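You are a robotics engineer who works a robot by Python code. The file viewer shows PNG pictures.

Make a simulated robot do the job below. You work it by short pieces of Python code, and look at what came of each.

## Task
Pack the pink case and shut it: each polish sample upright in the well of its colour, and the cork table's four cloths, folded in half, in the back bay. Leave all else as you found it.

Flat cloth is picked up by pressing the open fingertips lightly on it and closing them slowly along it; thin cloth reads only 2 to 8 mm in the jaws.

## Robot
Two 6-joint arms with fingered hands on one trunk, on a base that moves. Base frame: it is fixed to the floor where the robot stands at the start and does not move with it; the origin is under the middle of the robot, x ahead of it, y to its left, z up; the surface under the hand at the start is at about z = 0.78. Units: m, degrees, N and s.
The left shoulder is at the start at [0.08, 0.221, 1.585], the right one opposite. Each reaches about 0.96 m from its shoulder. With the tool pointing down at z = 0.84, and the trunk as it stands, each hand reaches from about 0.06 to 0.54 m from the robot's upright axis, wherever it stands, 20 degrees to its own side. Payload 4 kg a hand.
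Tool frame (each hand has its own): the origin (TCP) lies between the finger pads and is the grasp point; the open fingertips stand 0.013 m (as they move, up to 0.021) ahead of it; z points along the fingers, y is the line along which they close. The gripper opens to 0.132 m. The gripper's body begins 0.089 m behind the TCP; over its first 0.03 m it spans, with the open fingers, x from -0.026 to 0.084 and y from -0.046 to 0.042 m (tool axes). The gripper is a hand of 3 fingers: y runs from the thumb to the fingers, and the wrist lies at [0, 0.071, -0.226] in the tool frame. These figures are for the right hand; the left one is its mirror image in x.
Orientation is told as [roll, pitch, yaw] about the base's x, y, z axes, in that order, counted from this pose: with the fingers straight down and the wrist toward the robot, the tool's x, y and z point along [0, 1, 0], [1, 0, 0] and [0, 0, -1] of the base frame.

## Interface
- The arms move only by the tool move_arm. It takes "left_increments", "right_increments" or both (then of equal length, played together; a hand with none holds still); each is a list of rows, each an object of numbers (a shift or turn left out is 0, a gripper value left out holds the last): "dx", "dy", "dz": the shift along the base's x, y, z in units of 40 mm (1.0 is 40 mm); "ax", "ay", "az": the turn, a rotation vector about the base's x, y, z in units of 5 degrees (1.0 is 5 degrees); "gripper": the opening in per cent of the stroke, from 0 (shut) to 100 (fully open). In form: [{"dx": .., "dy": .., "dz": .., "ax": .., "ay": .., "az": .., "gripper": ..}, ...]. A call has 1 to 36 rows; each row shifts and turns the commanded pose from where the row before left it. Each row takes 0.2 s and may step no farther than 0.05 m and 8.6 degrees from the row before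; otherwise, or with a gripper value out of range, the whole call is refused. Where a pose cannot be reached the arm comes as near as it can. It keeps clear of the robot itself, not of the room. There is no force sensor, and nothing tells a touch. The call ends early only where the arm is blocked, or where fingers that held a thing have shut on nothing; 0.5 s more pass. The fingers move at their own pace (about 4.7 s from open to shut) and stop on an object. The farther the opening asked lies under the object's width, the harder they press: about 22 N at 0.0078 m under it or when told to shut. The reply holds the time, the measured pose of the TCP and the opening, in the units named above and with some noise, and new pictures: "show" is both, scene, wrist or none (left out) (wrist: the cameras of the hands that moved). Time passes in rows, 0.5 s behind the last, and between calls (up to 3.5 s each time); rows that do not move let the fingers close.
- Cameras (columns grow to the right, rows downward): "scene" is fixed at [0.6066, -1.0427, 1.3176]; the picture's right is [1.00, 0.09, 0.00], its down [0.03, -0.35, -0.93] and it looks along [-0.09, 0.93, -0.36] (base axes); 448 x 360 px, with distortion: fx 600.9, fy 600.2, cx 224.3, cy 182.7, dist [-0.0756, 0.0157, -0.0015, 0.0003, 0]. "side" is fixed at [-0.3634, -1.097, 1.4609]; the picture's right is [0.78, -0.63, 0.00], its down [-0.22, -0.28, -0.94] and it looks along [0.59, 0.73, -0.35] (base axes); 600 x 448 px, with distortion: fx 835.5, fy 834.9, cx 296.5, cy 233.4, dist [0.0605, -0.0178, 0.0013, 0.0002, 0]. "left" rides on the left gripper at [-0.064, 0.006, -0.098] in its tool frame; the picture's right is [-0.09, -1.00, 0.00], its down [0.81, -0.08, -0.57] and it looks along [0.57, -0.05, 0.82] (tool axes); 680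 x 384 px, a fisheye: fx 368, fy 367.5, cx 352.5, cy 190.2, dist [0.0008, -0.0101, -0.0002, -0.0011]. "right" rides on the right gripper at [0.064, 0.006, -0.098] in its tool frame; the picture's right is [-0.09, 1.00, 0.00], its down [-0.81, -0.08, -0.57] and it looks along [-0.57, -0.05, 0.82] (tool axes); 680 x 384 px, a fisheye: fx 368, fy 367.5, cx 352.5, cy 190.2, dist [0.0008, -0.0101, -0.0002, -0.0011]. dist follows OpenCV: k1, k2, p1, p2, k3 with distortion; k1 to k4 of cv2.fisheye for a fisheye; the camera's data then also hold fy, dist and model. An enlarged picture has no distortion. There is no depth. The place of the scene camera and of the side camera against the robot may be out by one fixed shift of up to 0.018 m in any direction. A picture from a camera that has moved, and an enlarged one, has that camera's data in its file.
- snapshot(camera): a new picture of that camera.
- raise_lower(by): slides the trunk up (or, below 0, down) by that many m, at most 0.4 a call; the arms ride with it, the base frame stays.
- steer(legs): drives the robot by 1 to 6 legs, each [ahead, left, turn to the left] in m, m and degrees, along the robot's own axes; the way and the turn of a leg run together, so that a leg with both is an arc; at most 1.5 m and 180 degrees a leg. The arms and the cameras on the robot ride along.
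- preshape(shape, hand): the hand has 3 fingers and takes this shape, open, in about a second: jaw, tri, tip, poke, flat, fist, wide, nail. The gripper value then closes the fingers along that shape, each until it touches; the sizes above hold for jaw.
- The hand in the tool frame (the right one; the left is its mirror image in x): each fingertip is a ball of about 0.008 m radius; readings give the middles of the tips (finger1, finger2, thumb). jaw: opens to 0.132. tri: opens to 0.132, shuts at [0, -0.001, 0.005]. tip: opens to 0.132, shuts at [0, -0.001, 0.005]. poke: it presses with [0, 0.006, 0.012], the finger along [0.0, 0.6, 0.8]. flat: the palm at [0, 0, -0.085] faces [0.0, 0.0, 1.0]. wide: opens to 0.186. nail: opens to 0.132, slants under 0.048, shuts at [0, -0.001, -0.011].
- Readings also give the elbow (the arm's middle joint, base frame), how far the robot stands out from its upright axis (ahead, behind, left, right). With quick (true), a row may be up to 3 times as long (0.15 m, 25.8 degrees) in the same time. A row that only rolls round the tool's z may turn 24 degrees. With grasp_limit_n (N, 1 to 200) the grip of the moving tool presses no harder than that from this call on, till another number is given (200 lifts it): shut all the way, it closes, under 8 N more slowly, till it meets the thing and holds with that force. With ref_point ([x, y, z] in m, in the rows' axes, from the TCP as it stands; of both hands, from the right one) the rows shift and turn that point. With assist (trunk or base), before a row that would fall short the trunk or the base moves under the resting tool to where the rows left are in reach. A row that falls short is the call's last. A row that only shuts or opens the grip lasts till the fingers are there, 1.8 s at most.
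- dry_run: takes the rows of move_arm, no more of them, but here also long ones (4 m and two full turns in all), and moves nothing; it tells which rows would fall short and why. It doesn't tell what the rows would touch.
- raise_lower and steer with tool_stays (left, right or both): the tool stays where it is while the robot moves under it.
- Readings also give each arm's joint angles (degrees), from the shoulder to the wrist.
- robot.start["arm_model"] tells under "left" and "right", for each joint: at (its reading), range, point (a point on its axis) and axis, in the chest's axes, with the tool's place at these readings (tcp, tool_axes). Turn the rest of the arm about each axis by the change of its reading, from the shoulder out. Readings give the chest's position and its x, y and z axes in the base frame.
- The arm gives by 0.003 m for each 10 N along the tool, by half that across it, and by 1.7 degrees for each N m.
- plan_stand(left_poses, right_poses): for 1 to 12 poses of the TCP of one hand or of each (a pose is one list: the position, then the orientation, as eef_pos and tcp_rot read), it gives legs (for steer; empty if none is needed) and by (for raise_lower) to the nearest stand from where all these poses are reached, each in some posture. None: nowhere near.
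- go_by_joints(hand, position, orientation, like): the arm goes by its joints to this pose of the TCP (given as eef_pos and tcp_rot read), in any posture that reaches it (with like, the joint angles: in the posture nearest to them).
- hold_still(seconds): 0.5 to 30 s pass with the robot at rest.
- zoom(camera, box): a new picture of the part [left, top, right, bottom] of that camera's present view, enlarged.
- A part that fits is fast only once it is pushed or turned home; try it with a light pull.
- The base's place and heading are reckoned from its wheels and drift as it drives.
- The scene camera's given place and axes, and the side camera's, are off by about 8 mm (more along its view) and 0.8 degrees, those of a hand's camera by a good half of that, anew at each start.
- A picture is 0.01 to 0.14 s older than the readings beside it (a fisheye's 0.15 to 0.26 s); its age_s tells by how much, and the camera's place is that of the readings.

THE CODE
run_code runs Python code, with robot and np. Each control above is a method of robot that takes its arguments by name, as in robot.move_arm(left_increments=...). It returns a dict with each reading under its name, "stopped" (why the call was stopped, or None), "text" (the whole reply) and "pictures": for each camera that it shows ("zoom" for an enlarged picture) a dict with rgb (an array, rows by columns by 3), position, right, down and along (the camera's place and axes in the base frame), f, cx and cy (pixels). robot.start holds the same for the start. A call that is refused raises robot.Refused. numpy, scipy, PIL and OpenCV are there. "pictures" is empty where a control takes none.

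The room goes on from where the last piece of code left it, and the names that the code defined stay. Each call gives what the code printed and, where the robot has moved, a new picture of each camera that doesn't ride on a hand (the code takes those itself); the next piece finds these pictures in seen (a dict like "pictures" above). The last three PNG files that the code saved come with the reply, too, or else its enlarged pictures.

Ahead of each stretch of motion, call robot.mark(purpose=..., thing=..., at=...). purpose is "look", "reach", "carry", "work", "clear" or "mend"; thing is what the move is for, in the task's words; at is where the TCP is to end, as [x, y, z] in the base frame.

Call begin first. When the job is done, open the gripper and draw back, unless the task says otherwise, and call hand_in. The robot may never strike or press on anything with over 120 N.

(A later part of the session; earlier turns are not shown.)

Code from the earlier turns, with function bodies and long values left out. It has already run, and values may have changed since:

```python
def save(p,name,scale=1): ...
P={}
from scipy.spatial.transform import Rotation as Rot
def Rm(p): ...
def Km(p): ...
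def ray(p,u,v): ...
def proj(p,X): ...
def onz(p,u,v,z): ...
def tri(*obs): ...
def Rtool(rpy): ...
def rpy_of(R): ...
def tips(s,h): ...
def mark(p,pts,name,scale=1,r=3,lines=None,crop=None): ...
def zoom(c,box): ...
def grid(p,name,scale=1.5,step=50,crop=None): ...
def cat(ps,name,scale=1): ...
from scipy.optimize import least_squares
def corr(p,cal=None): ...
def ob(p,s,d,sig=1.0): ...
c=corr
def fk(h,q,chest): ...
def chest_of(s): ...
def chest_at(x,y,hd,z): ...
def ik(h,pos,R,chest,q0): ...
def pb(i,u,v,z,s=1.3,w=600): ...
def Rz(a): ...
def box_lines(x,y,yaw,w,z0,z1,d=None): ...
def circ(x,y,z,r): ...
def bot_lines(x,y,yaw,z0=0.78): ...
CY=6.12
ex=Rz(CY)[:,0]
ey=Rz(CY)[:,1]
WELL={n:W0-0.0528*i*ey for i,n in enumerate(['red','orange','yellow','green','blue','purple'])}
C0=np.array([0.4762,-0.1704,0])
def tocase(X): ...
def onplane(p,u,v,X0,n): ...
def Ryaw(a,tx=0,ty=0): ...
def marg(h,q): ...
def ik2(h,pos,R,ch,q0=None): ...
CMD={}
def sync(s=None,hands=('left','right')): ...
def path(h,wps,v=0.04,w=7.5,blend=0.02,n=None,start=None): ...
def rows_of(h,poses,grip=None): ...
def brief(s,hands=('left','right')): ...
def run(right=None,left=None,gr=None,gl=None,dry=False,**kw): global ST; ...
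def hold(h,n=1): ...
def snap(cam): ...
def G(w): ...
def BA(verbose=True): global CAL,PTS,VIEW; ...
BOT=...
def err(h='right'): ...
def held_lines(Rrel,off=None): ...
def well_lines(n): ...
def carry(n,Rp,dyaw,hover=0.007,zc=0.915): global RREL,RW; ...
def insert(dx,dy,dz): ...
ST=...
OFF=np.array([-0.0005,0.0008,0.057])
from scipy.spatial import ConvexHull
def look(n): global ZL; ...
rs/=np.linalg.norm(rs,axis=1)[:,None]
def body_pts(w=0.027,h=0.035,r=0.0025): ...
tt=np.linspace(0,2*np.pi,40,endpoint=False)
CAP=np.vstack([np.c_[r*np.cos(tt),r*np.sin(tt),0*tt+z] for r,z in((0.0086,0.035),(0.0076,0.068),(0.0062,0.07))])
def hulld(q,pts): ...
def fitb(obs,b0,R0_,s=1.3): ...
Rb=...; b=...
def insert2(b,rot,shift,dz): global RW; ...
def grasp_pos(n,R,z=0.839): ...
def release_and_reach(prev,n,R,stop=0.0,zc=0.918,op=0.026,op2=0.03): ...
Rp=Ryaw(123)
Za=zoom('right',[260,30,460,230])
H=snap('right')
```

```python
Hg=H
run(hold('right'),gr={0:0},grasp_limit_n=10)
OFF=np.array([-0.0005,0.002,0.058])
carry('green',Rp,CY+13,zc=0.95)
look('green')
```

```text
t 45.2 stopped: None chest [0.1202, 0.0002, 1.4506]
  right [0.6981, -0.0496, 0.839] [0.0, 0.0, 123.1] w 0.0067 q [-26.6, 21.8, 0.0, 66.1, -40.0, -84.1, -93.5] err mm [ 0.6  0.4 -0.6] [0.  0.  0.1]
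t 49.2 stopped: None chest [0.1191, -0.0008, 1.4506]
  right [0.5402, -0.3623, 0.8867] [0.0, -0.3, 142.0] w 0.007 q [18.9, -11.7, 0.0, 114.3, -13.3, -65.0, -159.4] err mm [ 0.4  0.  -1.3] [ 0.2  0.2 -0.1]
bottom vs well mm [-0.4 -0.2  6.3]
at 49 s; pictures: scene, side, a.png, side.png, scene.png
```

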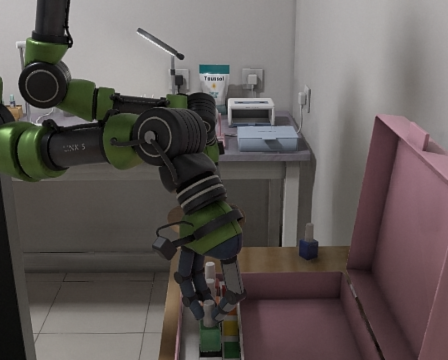

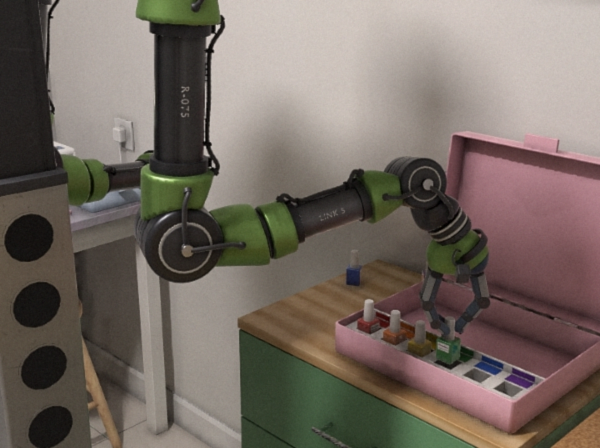

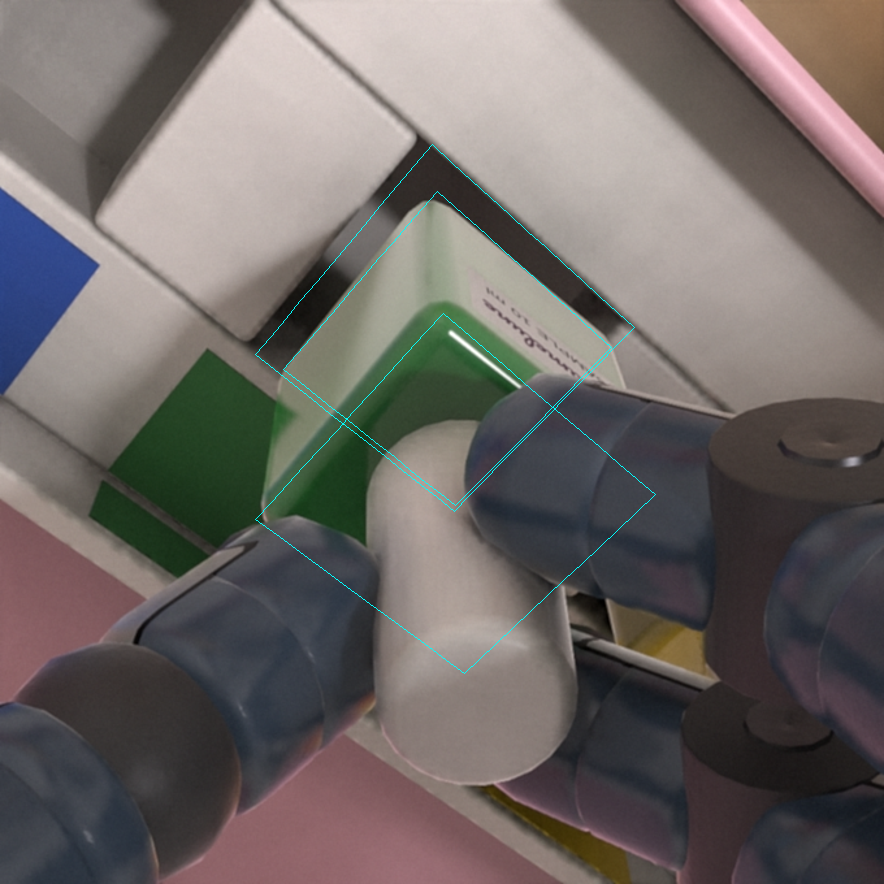

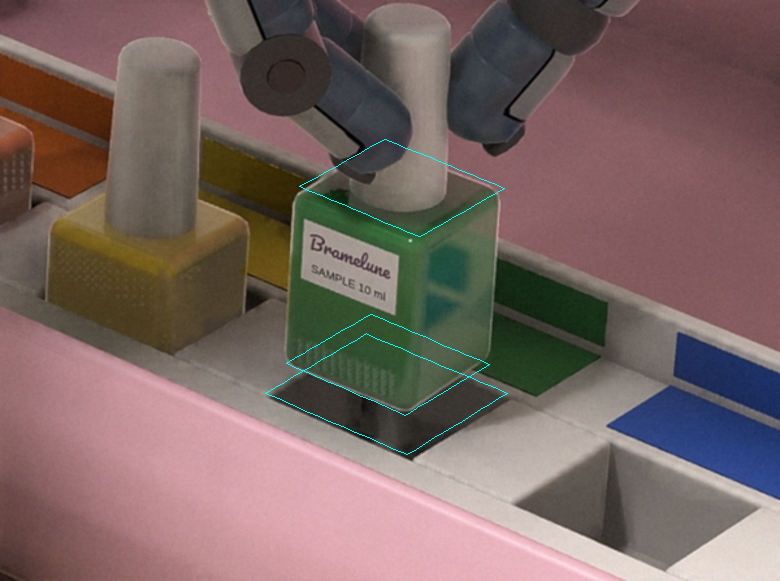

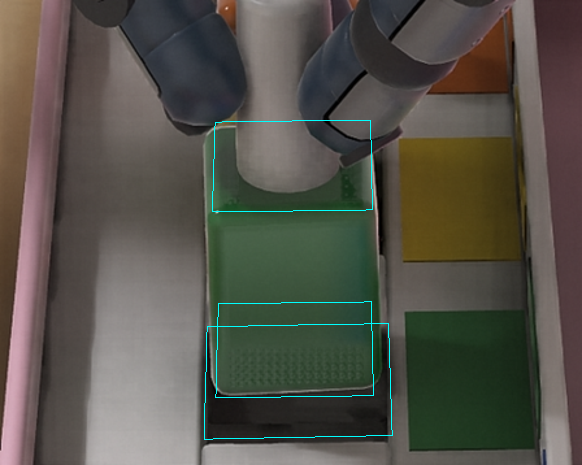

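```python
insert(-0.0005,-0.001,0.024)
look('green')
# lid corner and wall, from the hand picture taken at the green sample
print('lid lower rear corner',tocase(onplane(c(Hg),146/1.5,355/1.5,C0,ey)),'lid lower front',tocase(onplane(c(Hg),122/1.5,240/1.5,C0,ey)),'case corner',tocase(onz(c(Hg),135/1.5,220/1.5,0.835)))
print('dresser back',[tocase(onz(c(Hg),u/1.5,v/1.5,0.78)) for u,v in [(643,469),(400,408),(150,322)]])
print('baseboard',[tocase(onz(c(P['left']),u/1.5,v/1.5,0.0)) for u,v in [(397,155),(415,280),(385,20)]],[tocase(onz(c(P['left']),u/1.5,v/1.5,0.09)) for u,v in [(372,155),(392,280),(360,20)]])
def hand_spheres(op=0.026):
    t=op/2+0.0085;k=0.044+0.45*t;Sx=[]
    def link(a,b,r):
        for s in np.linspace(0,1,5): Sx.append([*(np.array(a)*(1-s)+np.array(b)*s),r])
    link([0,-t,0.004],[0,-k,-0.042],0.0095);Sx.append([0,-k,-0.042,0.0135]);link([0,-k,-0.042],[0,-0.03,-0.095],0.011)
    for x in(0.012,-0.012):
        link([x,t,0.005],[x,t+0.016,-0.011],0.009);link([x,t+0.016,-0.011],[x,k-0.004,-0.043],0.011);link([x,k-0.004,-0.043],[x,0.03,-0.095],0.012)
    link([0,-0.02,-0.115],[0,0.02,-0.115],0.03);link([0,0,-0.135],[0,0.03,-0.17],0.042);link([0.03,0.005,-0.11],[0.07,0.005,-0.11],0.02)
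    link([-0.02,0.071,-0.226],[0.02,0.071,-0.226],0.055)
    return np.array(Sx)
LA=np.radians(5.7);LU=np.array([np.sin(LA),0,np.cos(LA)]);LN=np.array([np.cos(LA),0,-np.sin(LA)]);LO=np.array([0.272,0,0.838])
def boxd(q,lo,hi): d=np.maximum(lo-q,q-hi);return np.linalg.norm(np.maximum(d,0),axis=1)+np.minimum(d.max(1),0)
def clear(pos,R,op=0.026,lid=True):
    Sx=hand_spheres(op);X=tocase(pos+Sx[:,:3]@R.T);r=Sx[:,3]
    q=np.c_[(X-LO)@LN,X[:,1],(X-LO)@LU]
    return (0.37-X[:,0]-r).min().round(4),(boxd(q,np.array([0,-0.339,0]),np.array([0.047,0,0.268]))-r).min().round(4),(boxd(X,np.array([0,-0.339,0.78]),np.array([0.265,0,0.835]))-r).min().round(4)
def Rtilt(yaw,ty,tx=0): return Ryaw(yaw)@Rot.from_euler('yx',[ty,tx],degrees=True).as_matrix()
pp=np.array([*BOT['purple'][:2],0.835])
for ty in(-20,-30,-40):
    for yaw in (30,40,50,60,70):
        R=Rtilt(yaw,ty);pos=pp-R@[0,0.0035,0.005]
        print(ty,yaw,R[:,2].round(2),clear(pos,R),ik2('right',pos,R,chest_of(ST),[-25,35,0,40,-50,-80,-40]))
```

```text
t 50.7 stopped: None chest [0.1192, -0.0008, 1.4506]
  right [0.5402, -0.3635, 0.863] [0.0, -0.3, 142.0] w 0.007 q [19.1, -12.0, 0.0, 110.6, -13.6, -61.0, -158.6] err mm [ 0.8 -0.1 -1. ] [ 0.2  0.2 -0.1]
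bottom vs well mm [ -0.4  -1.4 -17.4]
lid lower rear corner [0.308  0.     0.8393] lid lower front [ 0.2612 -0.      0.8455] case corner [ 0.2627 -0.003   0.835 ]
dresser back [array([0.3621, 0.2061, 0.78  ]), array([0.362 , 0.0848, 0.78  ]), array([ 0.3625, -0.0377,  0.78  ])]
baseboard [array([0.3639, 0.663 , 0.    ]), array([0.3631, 0.9606, 0.    ]), array([0.3593, 0.3953, 0.    ])] [array([0.3864, 0.6255, 0.09  ]), array([0.3875, 0.8981, 0.09  ]), array([0.3784, 0.3801, 0.09  ])]
-20 30 [ 0.17 -0.3  -0.94] (np.float64(-0.0402), np.float64(0.0215), np.float64(0.03)) (array([-20.1,  52.1,   0. ,  12.1, -21.9, -96.3,   0.1]), 0.0298)
-20 40 [ 0.22 -0.26 -0.94] (np.float64(-0.0253), np.float64(0.0132), np.float64(0.0269)) (array([-20.8,  51.6,   0. ,  12.1, -27.4, -94.2,  -7.2]), 0.0208)
-20 50 [ 0.26 -0.22 -0.94] (np.float64(-0.0098), np.float64(0.0031), np.float64(0.0244)) (array([-21.4,  51. ,   0. ,  12.1, 147.6,  91.6, 165.8]), 0.011)
-20 60 [ 0.3  -0.17 -0.94] (np.float64(0.006), np.float64(-0.0071), np.float64(0.0244)) (array([-21.7,  50.5,   0. ,  12.1, -37.1, -88.4, -21.1]), 0.0009)
-20 70 [ 0.32 -0.12 -0.94] (np.float64(0.021), np.float64(-0.0156), np.float64(0.0268)) (array([-21.7,  39.1,   0. ,  34.5, -40.8, -91.1, -35.3]), 0.0)
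-30 30 [ 0.25 -0.43 -0.87] (np.float64(-0.0248), np.float64(0.0217), np.float64(0.0308)) (array([-23.1,  50.8,   0. ,  12.1, -27.6, -96.2,   7.4]), 0.0328)
-30 40 [ 0.32 -0.38 -0.87] (np.float64(-0.0042), np.float64(0.0178), np.float64(0.0273)) (array([-23.9,  50.1,   0. ,  12.1, -33.2, -93.9,   1. ]), 0.0208)
-30 50 [ 0.38 -0.32 -0.87] (np.float64(0.015), np.float64(0.0103), np.float64(0.0236)) (array([-24.4,  49.3,   0. ,  12.1, -38.4, -91.1,  -5.2]), 0.0082)
-30 60 [ 0.43 -0.25 -0.87] (np.float64(0.0192), np.float64(0.0), np.float64(0.0223)) (array([-24.6,  40.8,   0. ,  28.2, -43.2, -92.6, -16.9]), 0.0)
-30 70 [ 0.47 -0.17 -0.87] (np.float64(0.024), np.float64(-0.0094), np.float64(0.0236)) (array([-24.2,  32.8,   0. ,  42.7, -46.7, -90.1, -28.5]), 0.0)
-40 30 [ 0.32 -0.56 -0.77] (np.float64(-0.0107), np.float64(0.0218), np.float64(0.0315)) (array([-25.9,  49.3,   0. ,  12.1, -33.2, -96.3,  14.5]), 0.0394)
-40 40 [ 0.41 -0.49 -0.77] (np.float64(0.0135), np.float64(0.0179), np.float64(0.0276)) (array([-26.7,  48.3,   0. ,  12.1, -39. , -93.8,   9. ]), 0.025)
-40 50 [ 0.49 -0.41 -0.77] (np.float64(0.0174), np.float64(0.014), np.float64(0.0229)) (array([-27.2,  47.2,   0. ,  12.1, -44.5, -90.7,   3.9]), 0.0099)
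-40 60 [ 0.56 -0.32 -0.77] (np.float64(0.022), np.float64(0.0056), np.float64(0.0202)) (array([-27.3,  37.9,   0. ,  29.2, -49.5, -91.5,  -7.6]), 0.0)
-40 70 [ 0.6  -0.22 -0.77] (np.float64(0.027), np.float64(-0.0034), np.float64(0.0204)) (array([-26.6,  29. ,   0. ,  45. , -53. , -87.9, -19.3]), 0.0)
at 51 s; pictures: scene, side, a.png, side.png, scene.png
```

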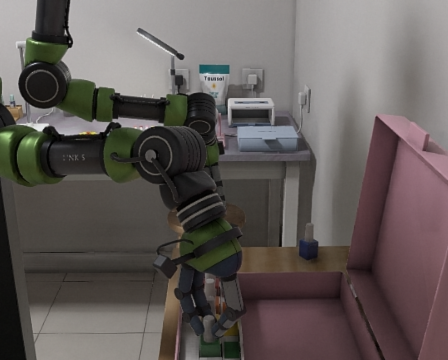

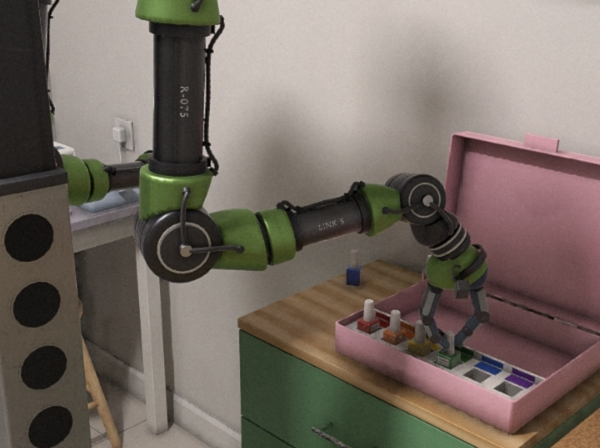

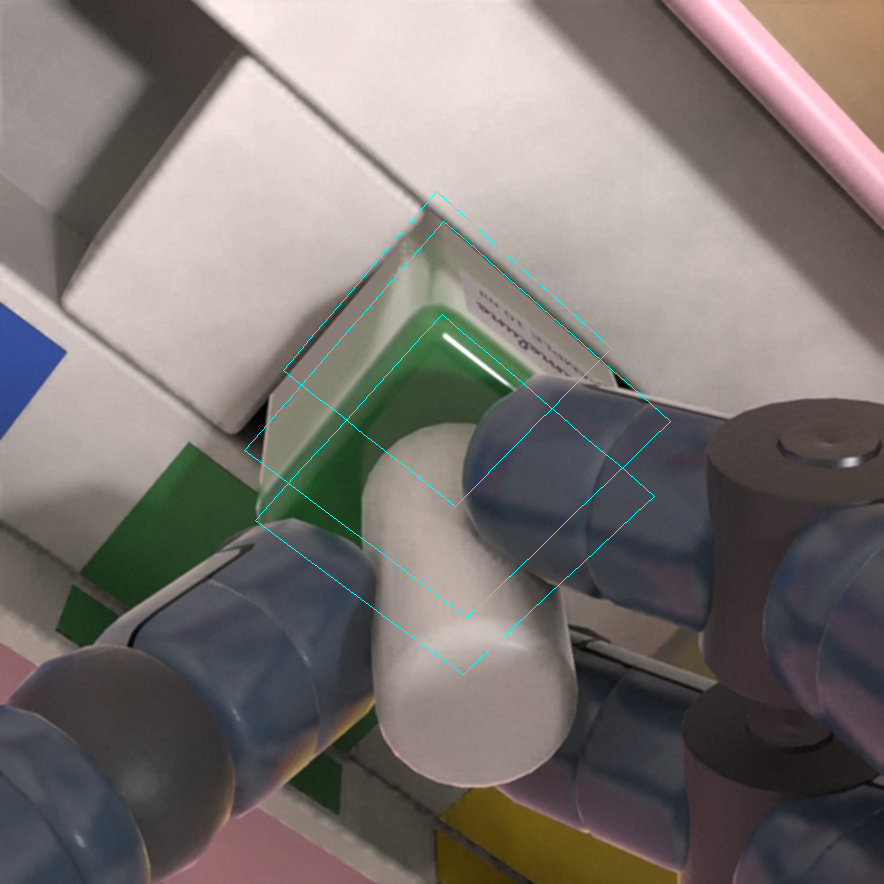

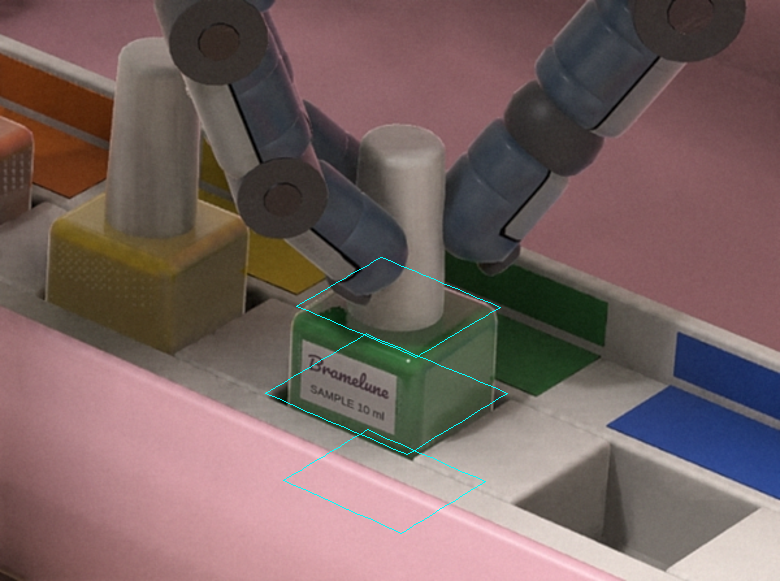

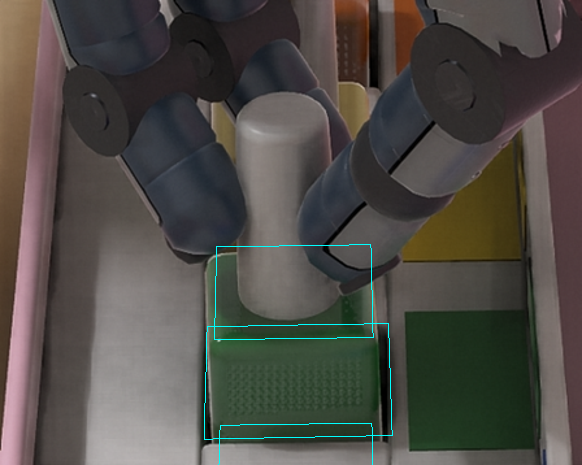

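```python
LO=np.array([0.269,0,0.838])
Rp=Rtilt(49,-32);pp=np.array([*BOT['purple'][:2],0.835]);gp=pp-Rp@[0,0.0042,0.005]
p=CMD['right'][0].copy()
pre=gp-0.05*Rp[:,2]
wps=[([p[0],p[1],0.92],RW),([0.65,-0.12,0.925],Rtilt(95,-18)),(pre+[-0.035,0.025,0.025],Rtilt(55,-30)),(pre,Rp)]
ps=path('right',wps,v=0.038,blend=0.015)
for q,R in ps[4:]: print(q,clear(q,R),ik2('right',q,R,chest_at(0.12,0,0,1.42),[-10,20,0,70,-40,-80,-80]))
run(ps+path('right',[(gp,Rp)],start=ps[-1],v=0.02),dry=True)
Rw=Rz(44)@Rp
for dz in(0.035,0.08,0.12): print(ik2('right',WELL['purple']+[0,0,dz],Rw,chest_at(0.12,0,0,1.42)))
```

```text
[ 0.5842 -0.2648  0.922 ] (np.float64(0.2402), np.float64(0.1511), np.float64(0.0709)) (array([  -1. ,   -6.9,    0. ,  119.9,  -31.1,  -83.7, -124.4]), 0.0)
[ 0.5993 -0.2315  0.9227] (np.float64(0.229), np.float64(0.14), np.float64(0.071)) (array([  -7.1,   -4.7,    0. ,  117.6,  -35.8,  -88.3, -113.1]), 0.0)
[ 0.6144 -0.1983  0.9234] (np.float64(0.218), np.float64(0.1259), np.float64(0.0713)) (array([ -12.7,   -1.9,    0. ,  114.5,  -39.6,  -93.1, -102.5]), 0.0)
[ 0.6295 -0.165   0.9241] (np.float64(0.198), np.float64(0.1054), np.float64(0.0722)) (array([-17.7,   1.4,   0. , 110.7, -42.4, -97.9, -92.4]), 0.0)
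[ 0.6446 -0.132   0.9247] (np.float64(0.1769), np.float64(0.093), np.float64(0.0765)) (array([ -22.1,    5. ,    0. ,  106.2,  -44.3, -102.5,  -82.5]), 0.0)
[ 0.6587 -0.1127  0.9229] (np.float64(0.1584), np.float64(0.0818), np.float64(0.0764)) (array([ -24.8,    8.4,    0. ,  101.2,  -46.2, -106.1,  -73.7]), 0.0)
[ 0.6722 -0.1015  0.9198] (np.float64(0.1414), np.float64(0.0722), np.float64(0.076)) (array([ -26.6,   11.7,    0. ,   95.8,  -47.8, -109.2,  -65.3]), 0.0)
[ 0.6857 -0.0902  0.9166] (np.float64(0.1233), np.float64(0.065), np.float64(0.0769)) (array([ -28. ,   15.3,    0. ,   89.8,  -48.4, -112.2,  -56.7]), 0.0)
[ 0.6993 -0.079   0.9134] (np.float64(0.1053), np.float64(0.0609), np.float64(0.0792)) (array([ -29.2,   19.2,    0. ,   83. ,  -48.2, -114.9,  -47.7]), 0.0)
[ 0.7128 -0.0677  0.9103] (np.float64(0.0876), np.float64(0.0607), np.float64(0.0828)) (array([ -30. ,   22.6,    0. ,   76.3,  -47. , -115. ,  -38.4]), 0.0084)
[ 0.7268 -0.0578  0.9064] (np.float64(0.0698), np.float64(0.063), np.float64(0.0863)) (array([ -30.5,   27. ,    0. ,   67.6,  -44.9, -115. ,  -28.4]), 0.0144)
[ 0.7503 -0.0708  0.8908] (np.float64(0.0461), np.float64(0.0438), np.float64(0.0653)) (array([ -28.7,   33.3,    0. ,   55.2,  -42.7, -115. ,  -20.5]), 0.0016)
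[ 0.7631 -0.0799  0.8816] (np.float64(0.0336), np.float64(0.0328), np.float64(0.0536)) (array([ -27.5,   36.4,    0. ,   48.3,  -41.6, -112.8,  -16.5]), 0.0)
21 right hand would fall short: row 20, 21 (row 20: the arm is stretched; short by 0.007 m and 0.0 degrees; the last pose is in reach with the trunk moved by -0.05 m; with assist the robot looks for a place from which the rows are in reach)
right fingertips at the last pose, as now bent (base frame): [[0.786, -0.083, 0.828], [0.8, -0.098, 0.841], [0.778, -0.107, 0.835]]
(array([  38.1,  -13.5,    0. ,  110. ,  -16.7,  -49.6, -113.9]), 0.0)
(array([  38. ,  -13. ,    0. ,  117.1,  -15.2,  -56.9, -116.4]), 0.0)
(array([  38. ,  -11.7,    0. ,  122.8,  -14.2,  -63.6, -118.5]), 0.0)
at 51 s; pictures: scene, side
```

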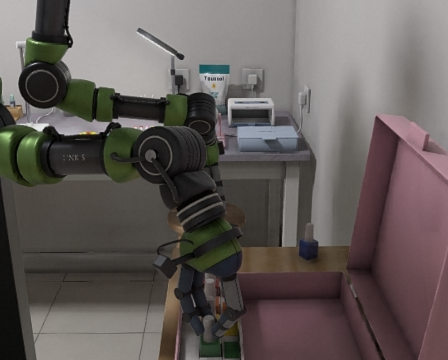

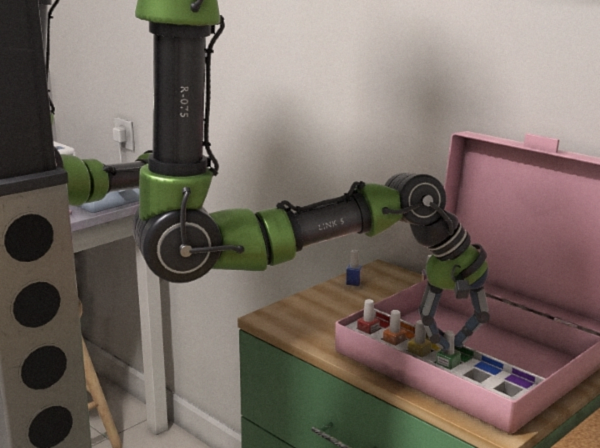

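```python
wps=[([p[0],p[1],0.92],RW),([0.65,-0.14,0.925],Rtilt(105,-15)),([0.735,-0.07,0.915],Rtilt(62,-30)),(pre+[0,0,0.025],Rp)]
ps=path('right',wps,v=0.038,blend=0.015)
print(np.min([clear(q,R) for q,R in ps[4:]],axis=0))
tx=robot.dry_run(right_increments=rows_of('right',ps))['text'];print(tx)
if 'short' not in tx:
    robot.mark(purpose='clear',thing='green polish sample',at=[float(x) for x in p+[0,0,0.05]])
    run(hold('right'),gr={0:G(0.026)})
    robot.mark(purpose='reach',thing='purple polish sample',at=[float(x) for x in gp])
    run(ps)
    ST=robot.raise_lower(by=-0.025);sync();brief(ST)
    H=snap('right');mark(c(H),None,'a.png',1.5,lines=bot_lines(*BOT['purple']))
    Za=zoom('right',[260,60,460,260]);mark(c(Za),None,'b.png',1.2,lines=bot_lines(*BOT['purple']))
```

```text
[0.0336 0.0331 0.0714]
every row is in reach
right fingertips at the last pose, as now bent (base frame): [[0.766, -0.066, 0.896], [0.78, -0.081, 0.909], [0.758, -0.09, 0.903]]
t 51.9 stopped: None chest [0.1191, -0.0007, 1.4506]
  right [0.5401, -0.3634, 0.8632] [0.0, -0.3, 142.0] w 0.0255 q [19.1, -12.0, 0.0, 110.6, -13.6, -61.0, -158.6] err mm [ 0.7 -0.  -0.8] [ 0.2  0.2 -0.1]
t 56.1 stopped: None chest [0.1203, 0.0004, 1.4506]
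  right [0.7641, -0.0797, 0.906] [-31.9, 0.0, 49.0] w 0.0259 q [-27.6, 36.0, 0.0, 48.4, -41.5, -112.6, -16.1] err mm [ 1.   0.2 -0.6] [ 0.1  0.1 -0. ]
t 57.0 stopped: None chest [0.1209, 0.0005, 1.4255]
  left [0.4759, 0.3394, 0.7505] [9.7, -1.9, -80.0] w 0.1317 q [11.2, -18.1, 0.0, 100.7, -39.3, -76.0, -79.9] err mm [0. 0. 0.] [0. 0. 0.]
  right [0.7642, -0.0796, 0.8813] [-31.9, 0.1, 49.0] w 0.0259 q [-27.6, 35.9, 0.0, 48.7, -41.6, -112.8, -16.2] err mm [0. 0. 0.] [0. 0. 0.]
at 57 s; pictures: scene, side, a.png, b.png
```

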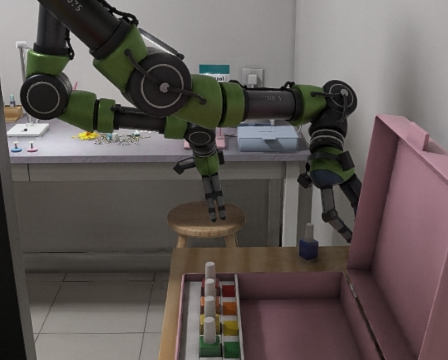

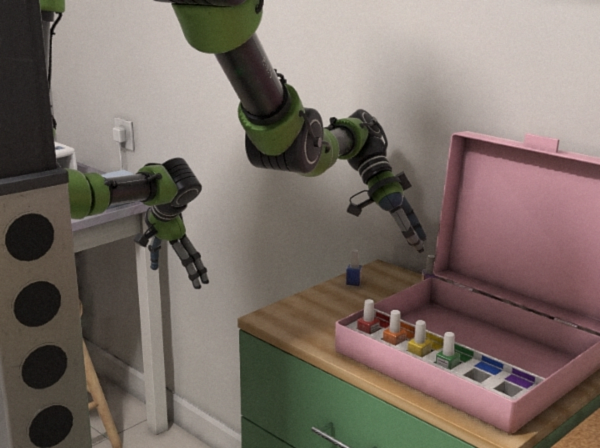

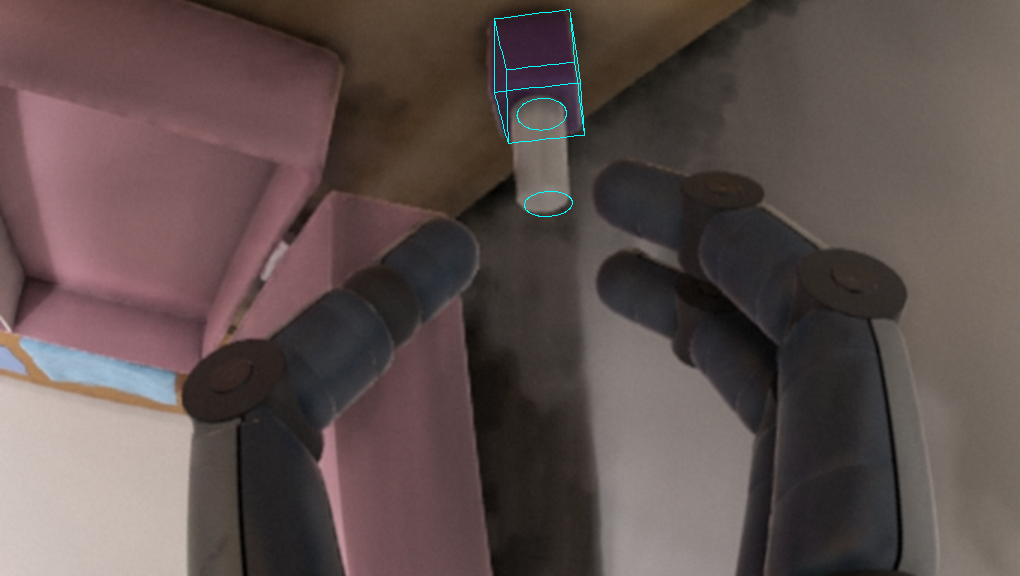

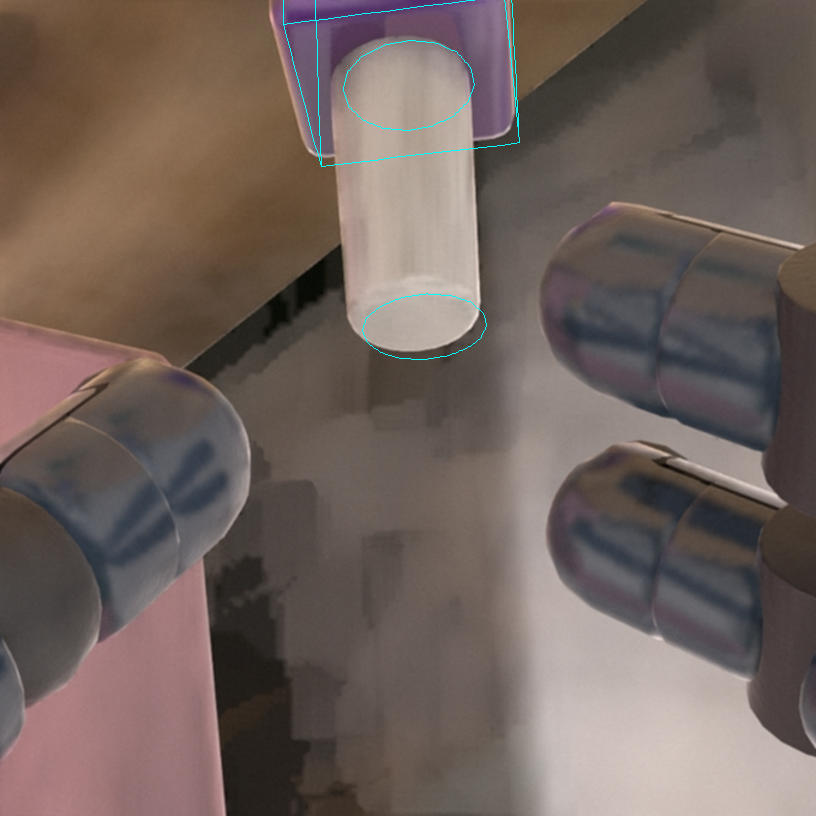

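```python
gp=pp-Rp@[0,0.0033,0.005]
ps=path('right',[(gp,Rp)],v=0.016)
tx=robot.dry_run(right_increments=rows_of('right',ps))['text'];print(tx)
if 'short' not in tx:
    run(ps)
    H=snap('right');mark(c(H),None,'a.png',1.5,lines=bot_lines(*BOT['purple']))
    Zb=zoom('side',[385,215,465,295]);mark(c(Zb),tips(ST,'right'),'b.png',1.3,lines=bot_lines(*BOT['purple']))
```

```text
every row is in reach
right fingertips at the last pose, as now bent (base frame): [[0.791, -0.076, 0.829], [0.807, -0.09, 0.842], [0.77, -0.115, 0.836]]
t 58.5 stopped: None chest [0.1206, 0.0005, 1.4258]
  right [0.7842, -0.096, 0.8389] [-31.9, 0.0, 49.0] w 0.0259 q [-25.4, 44.7, 0.0, 24.9, -39.7, -99.9, -7.9] err mm [ 0.5  0.7 -0.3] [ 0.1  0.1 -0. ]
at 58 s; pictures: scene, side, a.png, b.png
```

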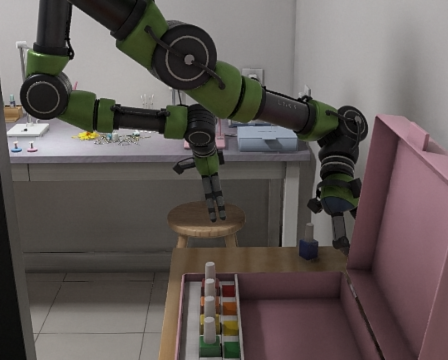

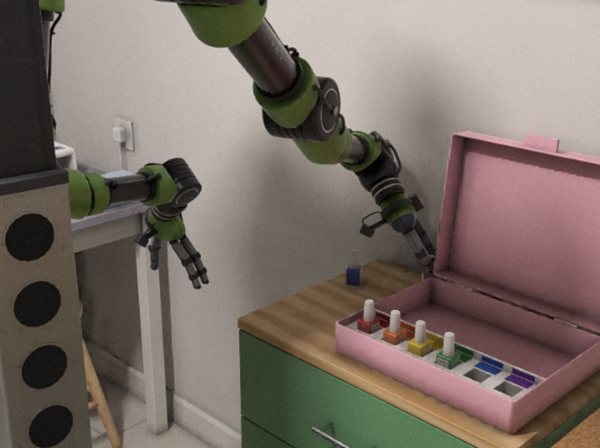

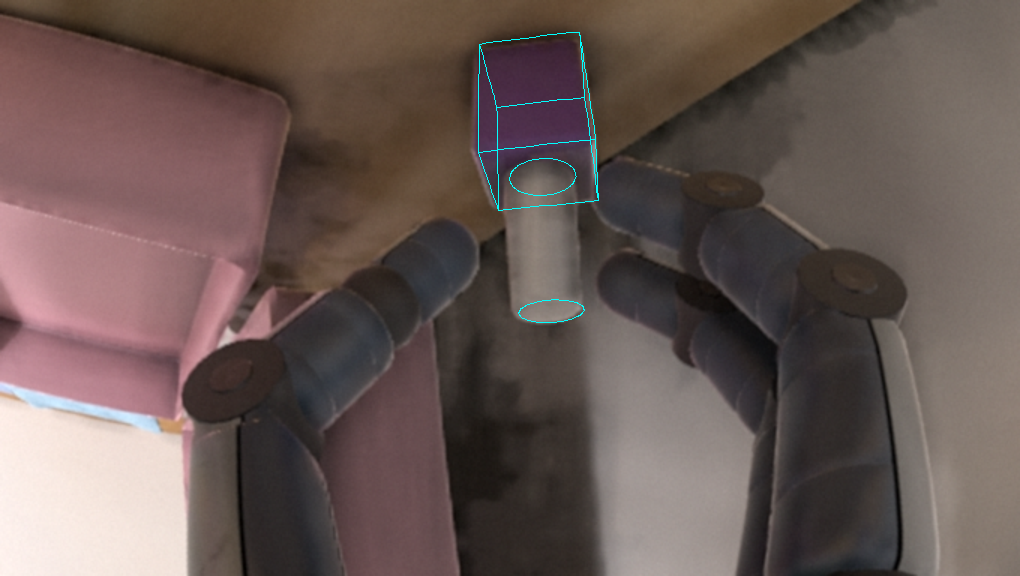

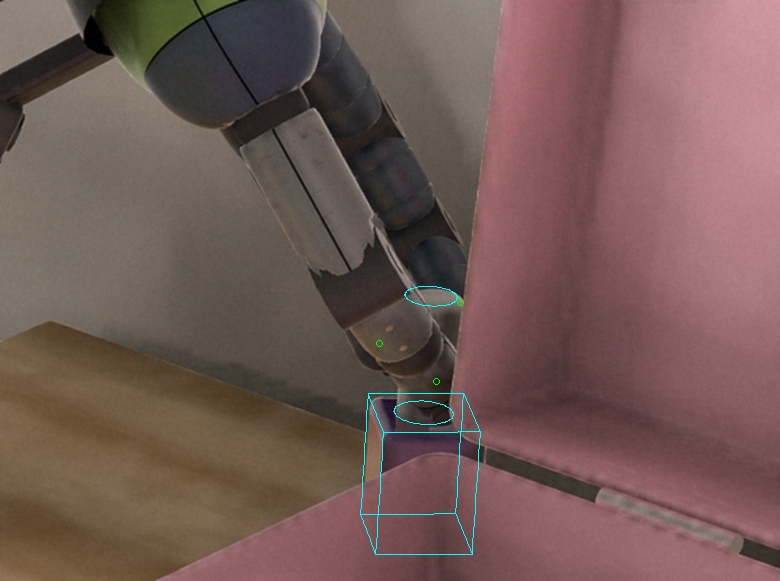

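```python
run(hold('right'),gr={0:0},grasp_limit_n=8)
print(ST['right_fingertips'])
Za=zoom('right',[260,10,470,220]);mark(c(Za),None,'a.png',1.3,lines=bot_lines(*BOT['purple']))
Zb=zoom('side',[385,215,465,295]);mark(c(Zb),tips(ST,'right'),'b.png',1.3,lines=bot_lines(*BOT['purple']))
```

```text
t 60.9 stopped: None chest [0.1208, 0.0004, 1.4258]
  right [0.7831, -0.0972, 0.8392] [-31.9, 0.1, 49.0] w 0.0092 q [-25.3, 43.8, 0.0, 26.8, -39.8, -100.6, -8.5] err mm [-0.6 -0.5 -0. ] [-0.   0.1 -0. ]
[[0.0114, 0.012, 0.0049], [-0.0114, 0.0131, 0.0051], [0.0005, -0.012, 0.0028]]
at 61 s; pictures: scene, side, a.png, b.png
```

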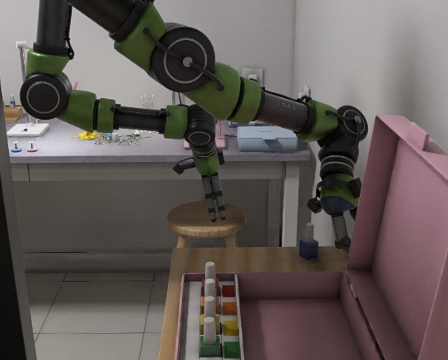

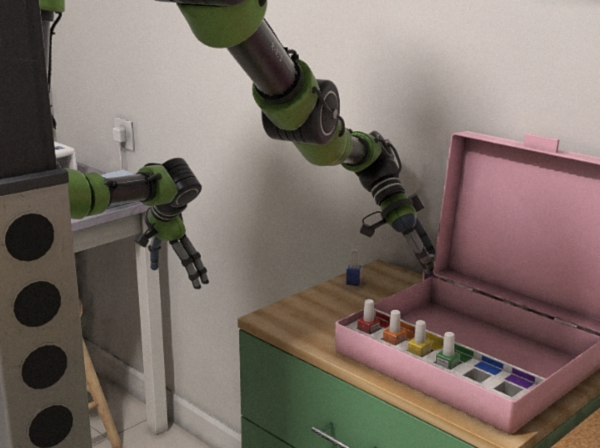

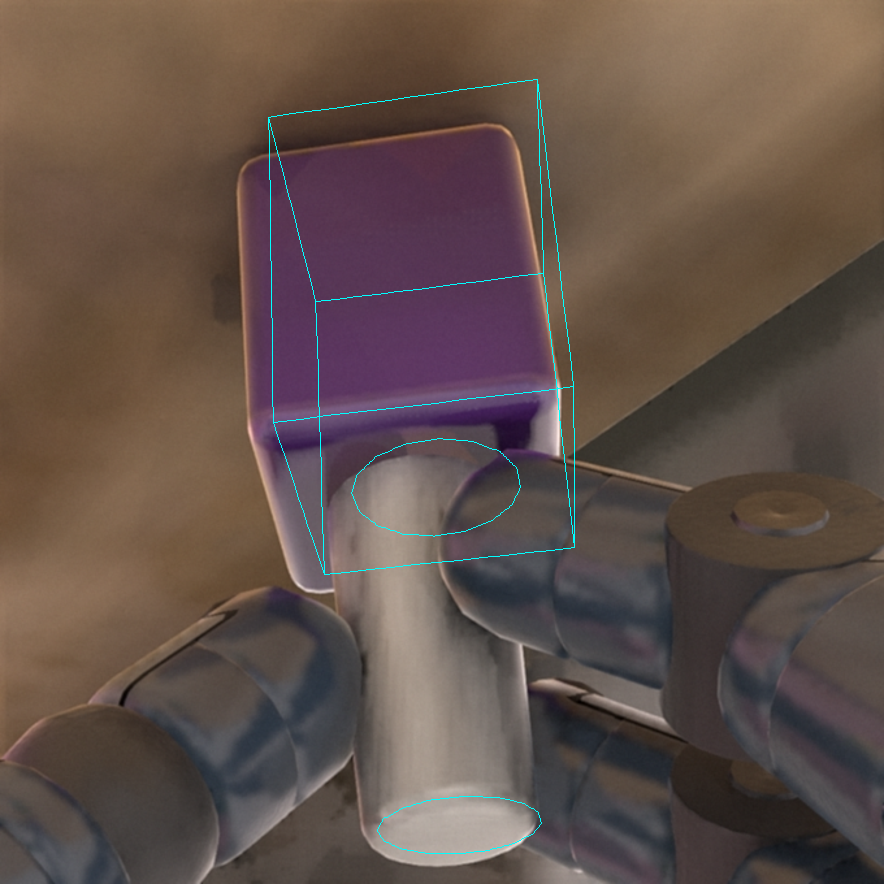

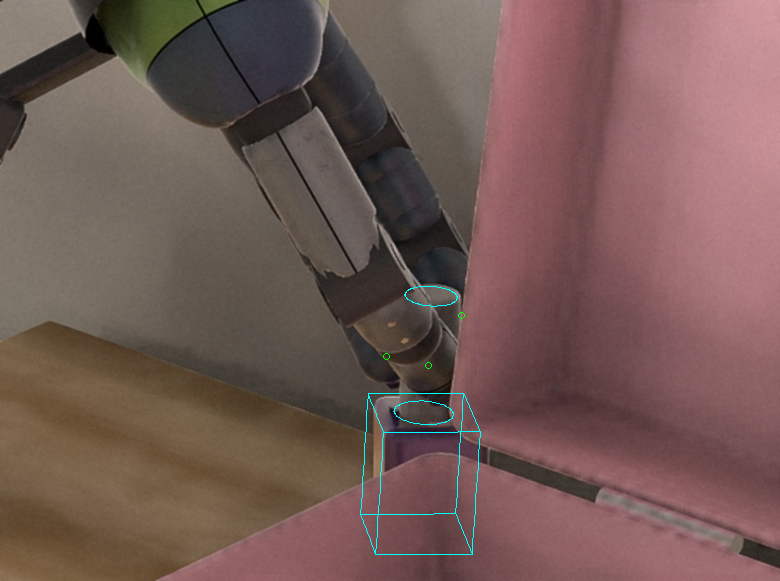

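```python
tcp=np.array(ST['right_eef_pos']);Rm_=Rtool(ST['right_tcp_rot'])
foot=np.array([*BOT['purple'][:2],0.781])+0.003*np.array([0.75,-0.66,0])-0.002*Rp[:,1]
OFFP=Rm_.T@(foot-tcp);RREL=Rp.T@Rz(-38)
RW=Rz(44)@Rp;t=WELL['purple']+[0,-0.001,0.010]-RW@OFFP
p=CMD['right'][0].copy()
ps=path('right',[(p-0.045*Rp[:,2]+[0,0,0.005],Rtilt(51,-32)),([0.725,-0.085,0.915],Rtilt(72,-32)),([0.66,-0.17,0.935],RW),([t[0]+0.01,t[1]+0.01,0.925],RW),(t,RW)],v=0.033,w=7,blend=0.015)
print(np.array([clear(q,R,0.01) for q,R in ps[:10]]))
tx=robot.dry_run(right_increments=rows_of('right',ps))['text'];print(tx)
if 'short' not in tx:
    robot.mark(purpose='carry',thing='purple polish sample',at=[float(x) for x in t-[0,0,0.028]])
    run(ps)
    OFF=OFFP
    L=held_lines(RREL)[:2]+well_lines('purple');ZL={}
    ZL['hand']=zoom('right',[250,0,470,220]);mark(c(ZL['hand']),None,'a.png',1.3,lines=L)
    u,v=proj(c(P['side']),WELL['purple']+[0,0,0.035])[0]
    ZL['side']=zoom('side',[int(u-50),int(v-38),int(u+50),int(v+38)]);mark(c(ZL['side']),None,'b.png',1.3,lines=L)
```

```text
[[0.0248 0.0192 0.0385]
 [0.0364 0.0322 0.0564]
 [0.0521 0.0341 0.0627]
 [0.0678 0.036  0.0694]
 [0.084  0.0396 0.0772]
 [0.1057 0.0386 0.0761]
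 [0.1281 0.0436 0.0772]
 [0.1508 0.0593 0.0773]
 [0.17   0.0784 0.0799]
 [0.1841 0.0923 0.079 ]]
every row is in reach
right fingertips at the last pose, as now bent (base frame): [[0.536, -0.458, 0.88], [0.557, -0.456, 0.893], [0.547, -0.482, 0.888]]
t 66.0 stopped: None chest [0.119, -0.0009, 1.4258]
  right [0.5446, -0.47, 0.8908] [-32.2, -0.2, 93.0] w 0.0089 q [39.8, -14.0, 0.0, 115.3, -13.9, -53.5, -117.4] err mm [ 0.  -0.6  0.2] [ 0.2 -0.2 -0. ]
at 66 s; pictures: scene, side, a.png, b.png
```

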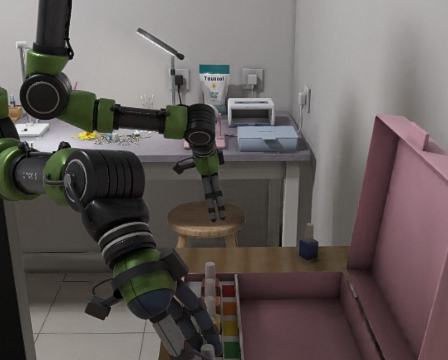

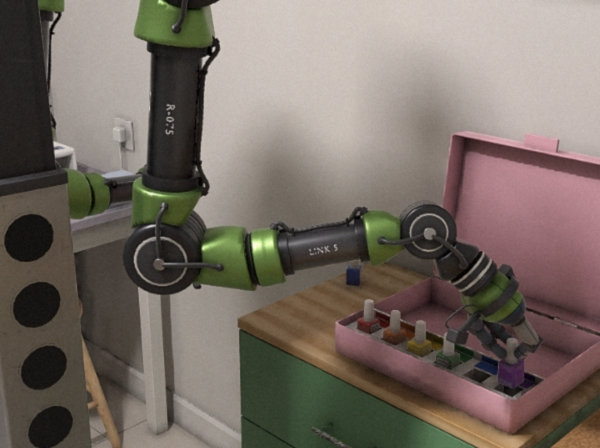

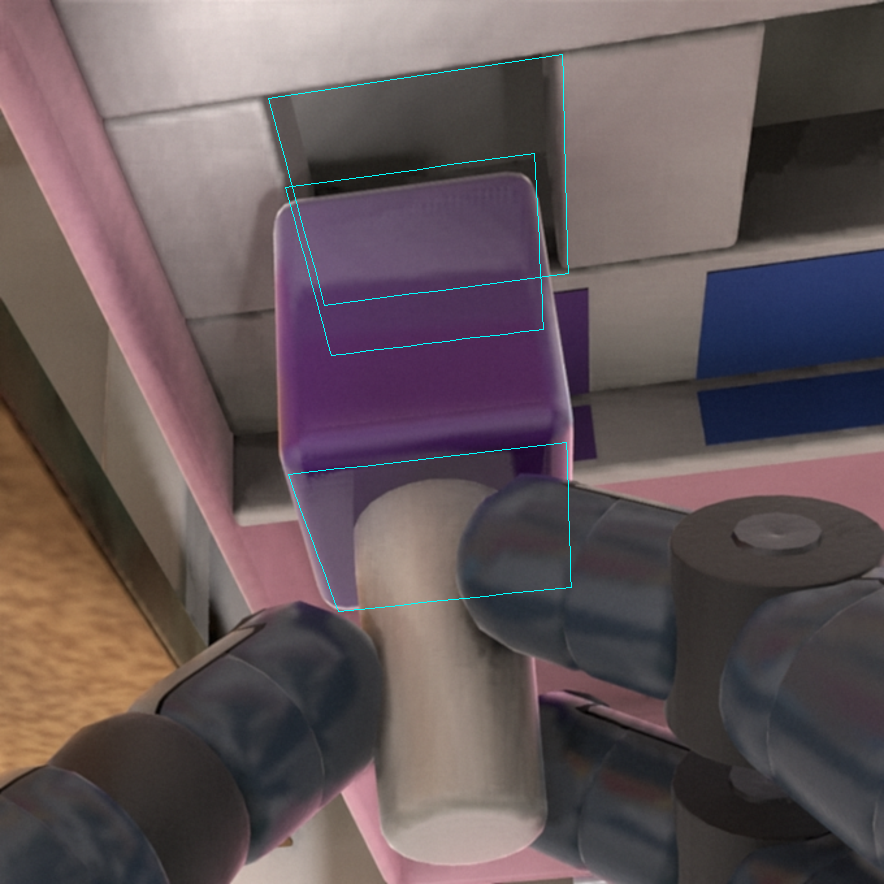

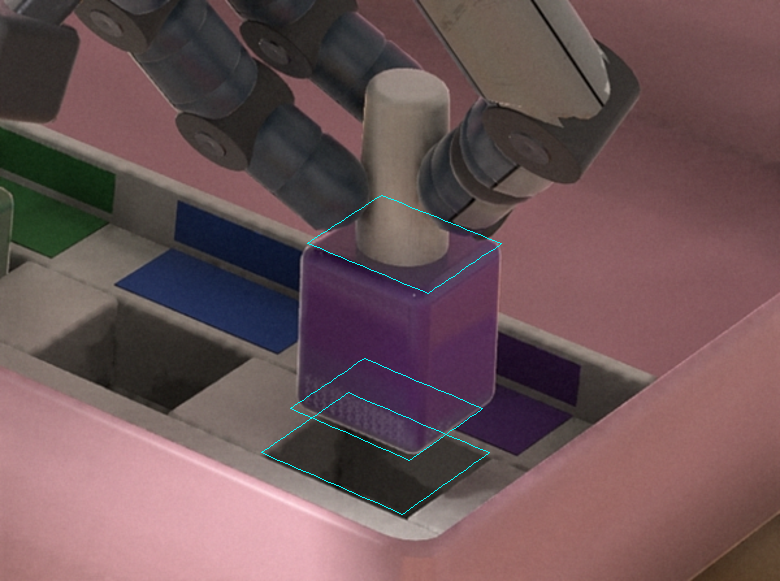

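```python
b,Rb=fitb([('side','b',[(300,270),(298,395),(501,260),(495,390),(330,420),(395,450),(435,443),(480,411),(330,236)]),('side','c',[(366,95),(449,95),(358,235),(448,250),(408,68)]),
 ('hand','b',[(330,194),(480,175),(274,240),(280,430),(540,225),(568,395),(315,570)]),('hand','c',[(465,863),(547,800),(379,790),(357,540)])],WELL['purple']+[0,0,0.010],Rz(CY))
print((b-WELL['purple'])@Rz(CY)*1000,np.degrees(Rot.from_matrix(Rb@Rz(CY).T).as_rotvec()))
M=[np.array(L)@Rb.T+b for L in bot_lines(0,0,0,0)]
mark(c(ZL['hand']),None,'a.png',1.0,lines=M);mark(c(ZL['side']),None,'b.png',1.0,lines=M)
```

```text
rms 1.11 handcam bias [ 0.6653 -0.1664 -0.5254]
[ 0.2729 -3.0495 10.8621] [-1.6766 -3.0813 -3.9192]
at 66 s; pictures: a.png, b.png
```

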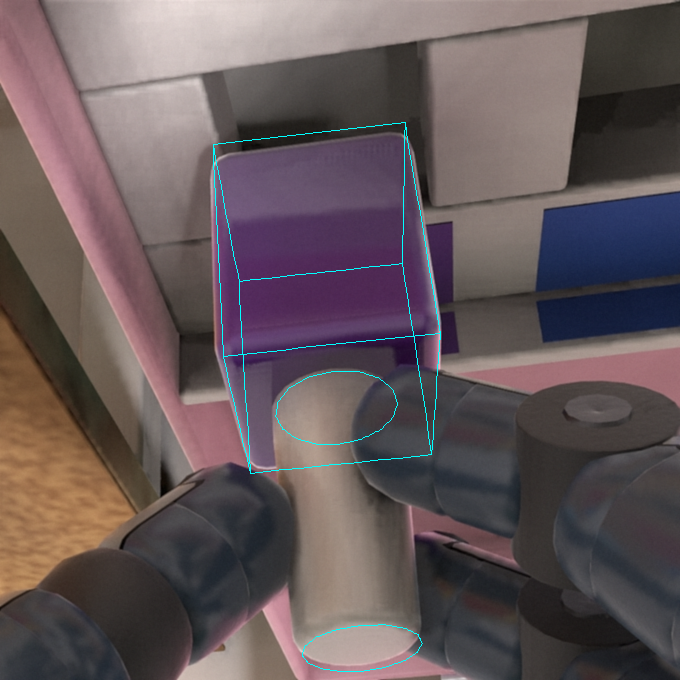

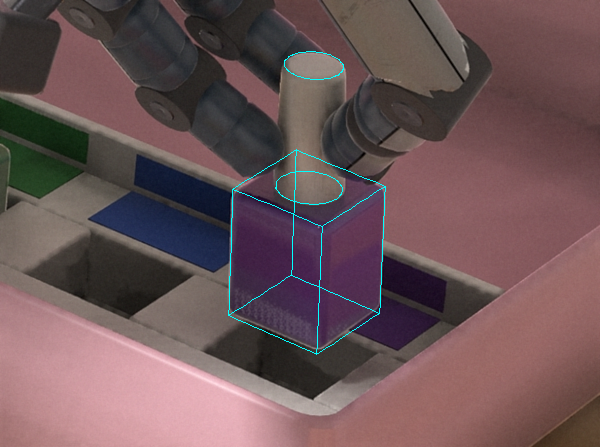

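```python
insert2(b,[1.5,3.0,2.5],(-0.0003,0.0022),0.028)
ZL['hand']=zoom('right',[250,0,470,220]);save(ZL['hand'],'a.png',1.0)
ZL['side']=zoom('side',[int(u-50),int(v-38),int(u+50),int(v+38)]);save(ZL['side'],'b.png',1.3)
Hp=snap('right');save(Hp,'c.png',1.5)
```

```text
t 67.4 stopped: None chest [0.1166, 0.0004, 1.426]
  right [0.5444, -0.4699, 0.8694] [-29.2, -1.9, 95.3] w 0.0092 q [40.1, -11.9, 0.0, 111.1, -12.1, -54.3, -121.1] err mm [-2.8 -0.9  6.6] [ 0.2 -0.1 -0.2]
at 67 s; pictures: scene, side, a.png, b.png, c.png
```

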